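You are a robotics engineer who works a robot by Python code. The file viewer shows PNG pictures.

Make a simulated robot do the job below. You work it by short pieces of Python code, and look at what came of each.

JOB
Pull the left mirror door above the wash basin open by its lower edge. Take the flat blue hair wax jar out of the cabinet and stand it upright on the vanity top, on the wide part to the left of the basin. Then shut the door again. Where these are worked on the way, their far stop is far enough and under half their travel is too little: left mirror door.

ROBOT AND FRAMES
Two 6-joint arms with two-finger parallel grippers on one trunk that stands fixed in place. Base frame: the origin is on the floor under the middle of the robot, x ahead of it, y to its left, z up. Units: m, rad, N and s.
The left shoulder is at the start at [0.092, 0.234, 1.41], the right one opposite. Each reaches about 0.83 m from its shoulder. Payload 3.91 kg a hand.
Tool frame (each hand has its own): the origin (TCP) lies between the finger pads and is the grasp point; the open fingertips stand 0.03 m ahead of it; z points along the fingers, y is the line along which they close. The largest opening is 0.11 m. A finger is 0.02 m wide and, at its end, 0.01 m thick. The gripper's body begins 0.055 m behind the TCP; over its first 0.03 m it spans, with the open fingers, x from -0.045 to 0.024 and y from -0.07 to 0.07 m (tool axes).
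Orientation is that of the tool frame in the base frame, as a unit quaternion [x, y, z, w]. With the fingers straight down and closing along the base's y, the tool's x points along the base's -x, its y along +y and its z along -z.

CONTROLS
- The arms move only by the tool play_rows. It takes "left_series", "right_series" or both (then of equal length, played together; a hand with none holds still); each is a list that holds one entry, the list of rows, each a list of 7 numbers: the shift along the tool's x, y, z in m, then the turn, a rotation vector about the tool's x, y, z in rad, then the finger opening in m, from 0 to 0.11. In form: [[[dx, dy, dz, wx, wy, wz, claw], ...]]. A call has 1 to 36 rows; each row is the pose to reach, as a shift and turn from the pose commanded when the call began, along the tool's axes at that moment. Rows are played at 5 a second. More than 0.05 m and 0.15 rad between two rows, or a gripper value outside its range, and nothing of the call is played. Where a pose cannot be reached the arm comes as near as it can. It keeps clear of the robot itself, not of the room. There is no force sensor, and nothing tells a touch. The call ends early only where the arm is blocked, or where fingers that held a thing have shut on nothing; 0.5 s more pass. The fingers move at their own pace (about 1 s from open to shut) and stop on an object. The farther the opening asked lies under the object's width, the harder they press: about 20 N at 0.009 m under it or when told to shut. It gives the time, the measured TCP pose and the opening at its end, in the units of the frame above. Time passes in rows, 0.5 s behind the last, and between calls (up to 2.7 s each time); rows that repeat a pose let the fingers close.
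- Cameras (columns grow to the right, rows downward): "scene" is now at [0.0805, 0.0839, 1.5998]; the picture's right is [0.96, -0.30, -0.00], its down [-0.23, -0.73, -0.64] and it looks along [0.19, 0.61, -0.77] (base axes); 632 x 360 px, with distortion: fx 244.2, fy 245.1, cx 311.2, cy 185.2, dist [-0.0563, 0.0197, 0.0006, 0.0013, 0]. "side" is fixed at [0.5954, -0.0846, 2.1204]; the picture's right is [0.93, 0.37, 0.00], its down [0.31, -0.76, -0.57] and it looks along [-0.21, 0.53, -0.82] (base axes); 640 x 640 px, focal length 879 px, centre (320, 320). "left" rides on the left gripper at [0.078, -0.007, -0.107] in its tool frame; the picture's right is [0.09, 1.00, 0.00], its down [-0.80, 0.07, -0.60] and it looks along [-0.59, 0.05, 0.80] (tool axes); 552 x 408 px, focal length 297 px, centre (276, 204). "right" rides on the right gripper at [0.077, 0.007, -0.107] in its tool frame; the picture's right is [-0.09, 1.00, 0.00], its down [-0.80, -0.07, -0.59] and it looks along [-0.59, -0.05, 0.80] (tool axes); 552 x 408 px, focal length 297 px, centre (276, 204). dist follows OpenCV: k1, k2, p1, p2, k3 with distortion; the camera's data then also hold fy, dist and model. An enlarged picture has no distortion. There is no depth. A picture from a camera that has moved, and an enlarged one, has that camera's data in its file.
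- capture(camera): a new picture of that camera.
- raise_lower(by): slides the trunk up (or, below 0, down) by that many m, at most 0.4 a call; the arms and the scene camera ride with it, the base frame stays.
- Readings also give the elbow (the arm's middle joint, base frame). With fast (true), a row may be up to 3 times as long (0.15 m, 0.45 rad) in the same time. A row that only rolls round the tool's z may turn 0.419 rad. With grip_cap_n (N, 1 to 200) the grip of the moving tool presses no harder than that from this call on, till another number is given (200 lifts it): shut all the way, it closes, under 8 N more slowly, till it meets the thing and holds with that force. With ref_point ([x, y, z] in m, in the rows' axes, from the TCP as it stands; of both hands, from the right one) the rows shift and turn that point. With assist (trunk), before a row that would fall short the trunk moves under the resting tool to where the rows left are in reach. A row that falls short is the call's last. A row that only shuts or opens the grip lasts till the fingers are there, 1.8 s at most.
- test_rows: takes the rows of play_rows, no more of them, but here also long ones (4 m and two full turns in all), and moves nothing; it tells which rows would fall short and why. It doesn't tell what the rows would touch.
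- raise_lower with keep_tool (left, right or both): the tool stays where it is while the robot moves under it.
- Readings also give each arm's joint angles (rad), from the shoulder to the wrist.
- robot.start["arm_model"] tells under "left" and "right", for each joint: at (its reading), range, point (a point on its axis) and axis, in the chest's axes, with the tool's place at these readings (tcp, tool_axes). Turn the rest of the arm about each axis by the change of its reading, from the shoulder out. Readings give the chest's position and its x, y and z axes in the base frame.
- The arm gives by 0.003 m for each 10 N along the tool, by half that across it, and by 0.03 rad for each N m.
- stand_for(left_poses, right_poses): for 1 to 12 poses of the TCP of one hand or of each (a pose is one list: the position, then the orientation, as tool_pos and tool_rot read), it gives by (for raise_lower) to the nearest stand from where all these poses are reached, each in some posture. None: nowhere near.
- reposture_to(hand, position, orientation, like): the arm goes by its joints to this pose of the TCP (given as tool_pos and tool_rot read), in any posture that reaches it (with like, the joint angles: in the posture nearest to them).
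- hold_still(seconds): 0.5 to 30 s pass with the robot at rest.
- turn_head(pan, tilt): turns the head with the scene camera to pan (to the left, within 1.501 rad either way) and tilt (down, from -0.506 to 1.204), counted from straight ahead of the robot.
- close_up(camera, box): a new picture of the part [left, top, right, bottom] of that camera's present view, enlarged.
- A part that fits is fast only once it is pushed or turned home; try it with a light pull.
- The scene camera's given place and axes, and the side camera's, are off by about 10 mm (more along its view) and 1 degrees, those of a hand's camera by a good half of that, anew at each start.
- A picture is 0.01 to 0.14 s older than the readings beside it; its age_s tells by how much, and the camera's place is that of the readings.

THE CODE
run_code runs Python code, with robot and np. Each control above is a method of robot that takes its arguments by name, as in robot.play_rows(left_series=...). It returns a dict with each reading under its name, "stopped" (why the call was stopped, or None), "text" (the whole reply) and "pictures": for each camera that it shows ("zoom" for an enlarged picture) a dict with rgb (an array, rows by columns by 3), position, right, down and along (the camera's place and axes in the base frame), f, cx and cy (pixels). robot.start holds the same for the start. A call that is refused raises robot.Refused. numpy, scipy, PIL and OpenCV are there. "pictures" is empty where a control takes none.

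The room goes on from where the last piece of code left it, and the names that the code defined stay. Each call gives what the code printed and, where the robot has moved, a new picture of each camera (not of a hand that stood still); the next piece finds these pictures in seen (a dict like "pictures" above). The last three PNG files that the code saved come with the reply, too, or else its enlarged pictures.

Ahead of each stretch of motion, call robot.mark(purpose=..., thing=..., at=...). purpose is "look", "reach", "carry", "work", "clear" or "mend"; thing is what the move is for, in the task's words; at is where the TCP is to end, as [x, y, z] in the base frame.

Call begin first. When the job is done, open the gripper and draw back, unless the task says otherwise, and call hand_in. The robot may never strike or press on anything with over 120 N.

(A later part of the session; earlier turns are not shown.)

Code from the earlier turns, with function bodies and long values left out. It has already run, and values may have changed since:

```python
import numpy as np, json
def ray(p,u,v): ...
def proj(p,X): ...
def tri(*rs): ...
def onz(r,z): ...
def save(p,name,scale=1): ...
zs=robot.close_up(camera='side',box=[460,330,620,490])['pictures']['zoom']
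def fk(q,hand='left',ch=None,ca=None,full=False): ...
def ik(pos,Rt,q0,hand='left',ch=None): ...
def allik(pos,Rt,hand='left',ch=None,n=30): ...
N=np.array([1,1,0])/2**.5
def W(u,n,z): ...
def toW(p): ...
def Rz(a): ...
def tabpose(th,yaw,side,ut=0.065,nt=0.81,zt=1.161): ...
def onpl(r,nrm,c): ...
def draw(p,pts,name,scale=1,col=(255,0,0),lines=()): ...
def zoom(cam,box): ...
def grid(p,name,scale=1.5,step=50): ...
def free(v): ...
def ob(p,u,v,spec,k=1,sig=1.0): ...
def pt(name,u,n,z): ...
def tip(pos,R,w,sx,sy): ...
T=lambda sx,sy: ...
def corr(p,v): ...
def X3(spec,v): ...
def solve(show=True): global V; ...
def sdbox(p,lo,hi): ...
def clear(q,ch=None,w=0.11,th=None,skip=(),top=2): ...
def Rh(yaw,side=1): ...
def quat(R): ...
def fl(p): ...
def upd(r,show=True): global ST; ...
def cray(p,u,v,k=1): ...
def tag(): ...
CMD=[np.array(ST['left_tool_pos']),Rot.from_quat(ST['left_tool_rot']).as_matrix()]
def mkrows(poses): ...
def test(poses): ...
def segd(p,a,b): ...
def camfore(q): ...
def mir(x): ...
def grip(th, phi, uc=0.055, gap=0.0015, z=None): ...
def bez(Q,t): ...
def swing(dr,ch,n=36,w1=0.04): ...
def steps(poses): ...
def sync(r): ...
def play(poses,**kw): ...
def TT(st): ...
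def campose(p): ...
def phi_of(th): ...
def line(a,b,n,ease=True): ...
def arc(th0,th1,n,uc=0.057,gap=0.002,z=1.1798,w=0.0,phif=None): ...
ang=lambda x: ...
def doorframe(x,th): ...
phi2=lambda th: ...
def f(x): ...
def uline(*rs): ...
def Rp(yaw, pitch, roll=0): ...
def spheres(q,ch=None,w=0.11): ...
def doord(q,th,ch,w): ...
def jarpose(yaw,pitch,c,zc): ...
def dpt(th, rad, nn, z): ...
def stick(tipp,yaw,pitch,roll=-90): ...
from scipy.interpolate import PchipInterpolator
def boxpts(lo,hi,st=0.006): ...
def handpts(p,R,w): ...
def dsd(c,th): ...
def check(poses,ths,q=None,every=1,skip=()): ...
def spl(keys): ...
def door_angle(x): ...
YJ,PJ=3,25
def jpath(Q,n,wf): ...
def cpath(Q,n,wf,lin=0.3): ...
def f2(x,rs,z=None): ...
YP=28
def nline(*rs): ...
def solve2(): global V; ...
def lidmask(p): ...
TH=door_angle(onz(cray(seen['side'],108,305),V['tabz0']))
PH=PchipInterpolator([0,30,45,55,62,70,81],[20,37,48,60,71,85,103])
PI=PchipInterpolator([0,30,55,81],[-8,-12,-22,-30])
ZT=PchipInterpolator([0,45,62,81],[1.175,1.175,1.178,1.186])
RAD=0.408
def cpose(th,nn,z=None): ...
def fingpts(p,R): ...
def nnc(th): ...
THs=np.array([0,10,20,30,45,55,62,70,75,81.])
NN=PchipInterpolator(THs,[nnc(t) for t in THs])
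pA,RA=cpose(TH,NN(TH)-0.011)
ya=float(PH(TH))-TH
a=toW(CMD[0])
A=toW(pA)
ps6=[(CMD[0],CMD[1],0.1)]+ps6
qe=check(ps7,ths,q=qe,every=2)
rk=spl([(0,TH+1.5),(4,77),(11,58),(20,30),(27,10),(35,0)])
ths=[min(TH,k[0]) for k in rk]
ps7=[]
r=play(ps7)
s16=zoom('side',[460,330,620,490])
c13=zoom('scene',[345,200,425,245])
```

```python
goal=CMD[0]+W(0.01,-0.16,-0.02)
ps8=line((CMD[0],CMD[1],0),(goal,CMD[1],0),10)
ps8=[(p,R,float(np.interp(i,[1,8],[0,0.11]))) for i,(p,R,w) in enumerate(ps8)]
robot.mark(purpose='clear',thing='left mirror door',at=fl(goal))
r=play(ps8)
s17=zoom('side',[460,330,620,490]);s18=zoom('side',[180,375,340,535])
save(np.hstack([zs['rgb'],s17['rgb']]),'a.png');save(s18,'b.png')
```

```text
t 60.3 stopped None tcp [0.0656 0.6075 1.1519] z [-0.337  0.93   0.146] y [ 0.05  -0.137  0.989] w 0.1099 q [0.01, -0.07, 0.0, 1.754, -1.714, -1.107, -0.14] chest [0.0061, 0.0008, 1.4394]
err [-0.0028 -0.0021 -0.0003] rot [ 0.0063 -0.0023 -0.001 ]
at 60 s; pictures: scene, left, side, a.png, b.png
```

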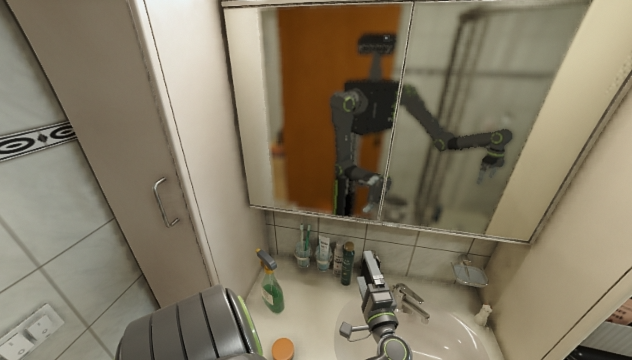

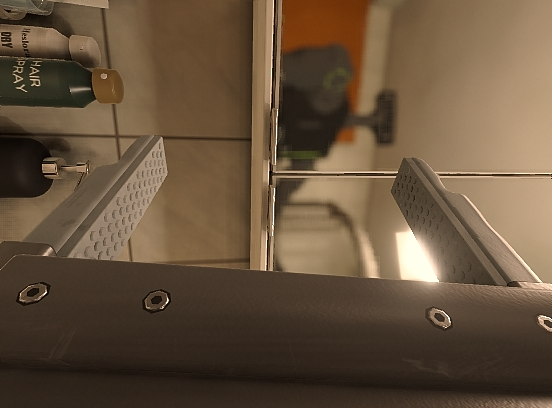

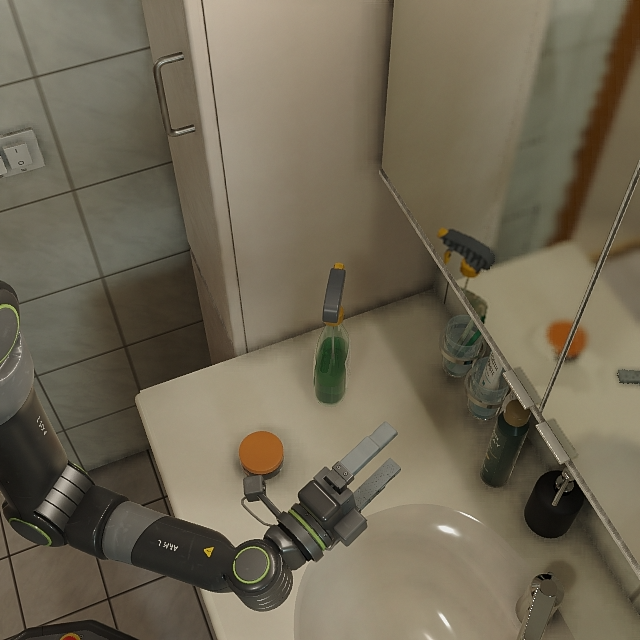

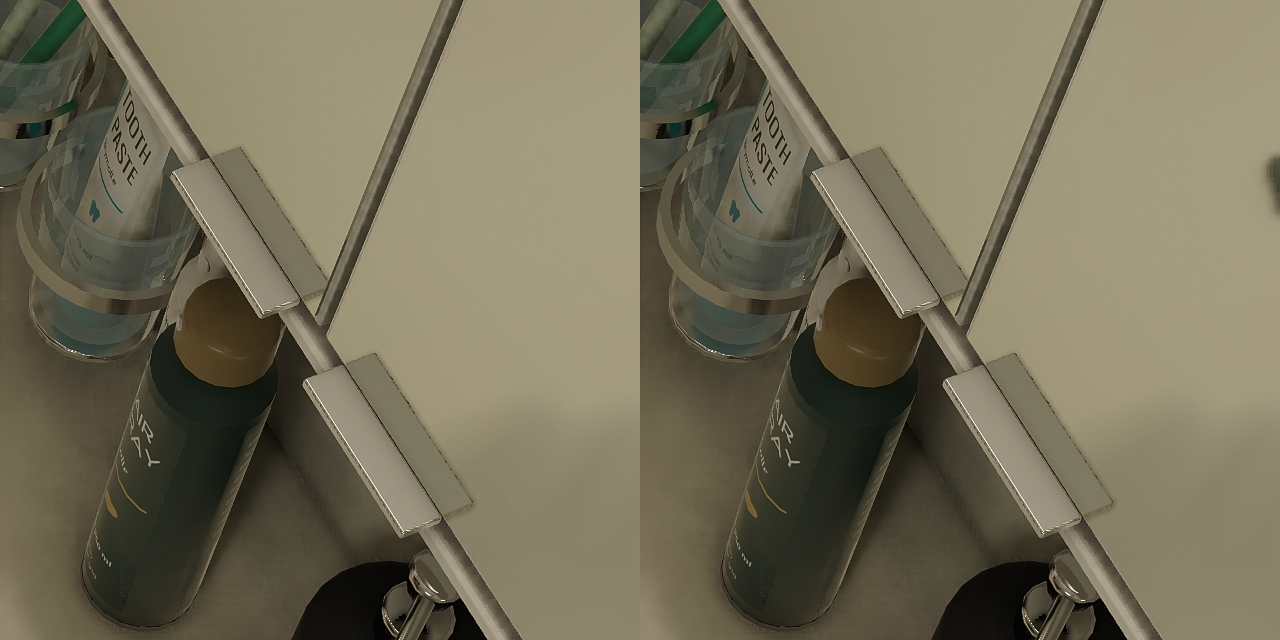

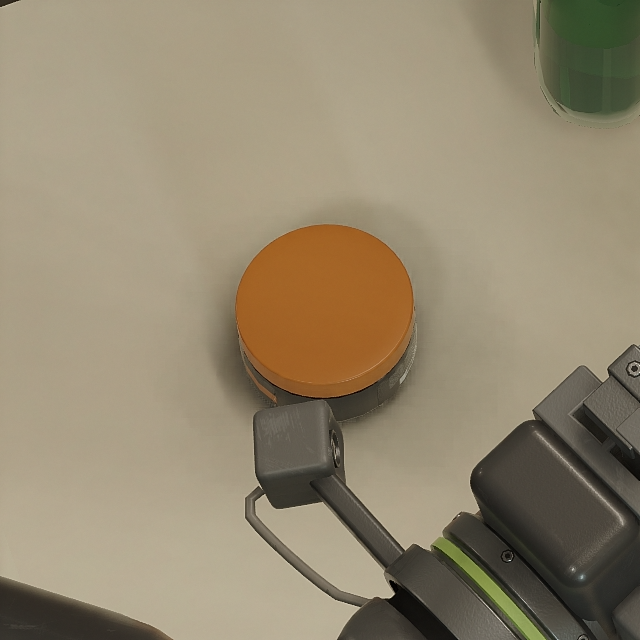

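Request:
hand_in()

```text
Handed in.
```

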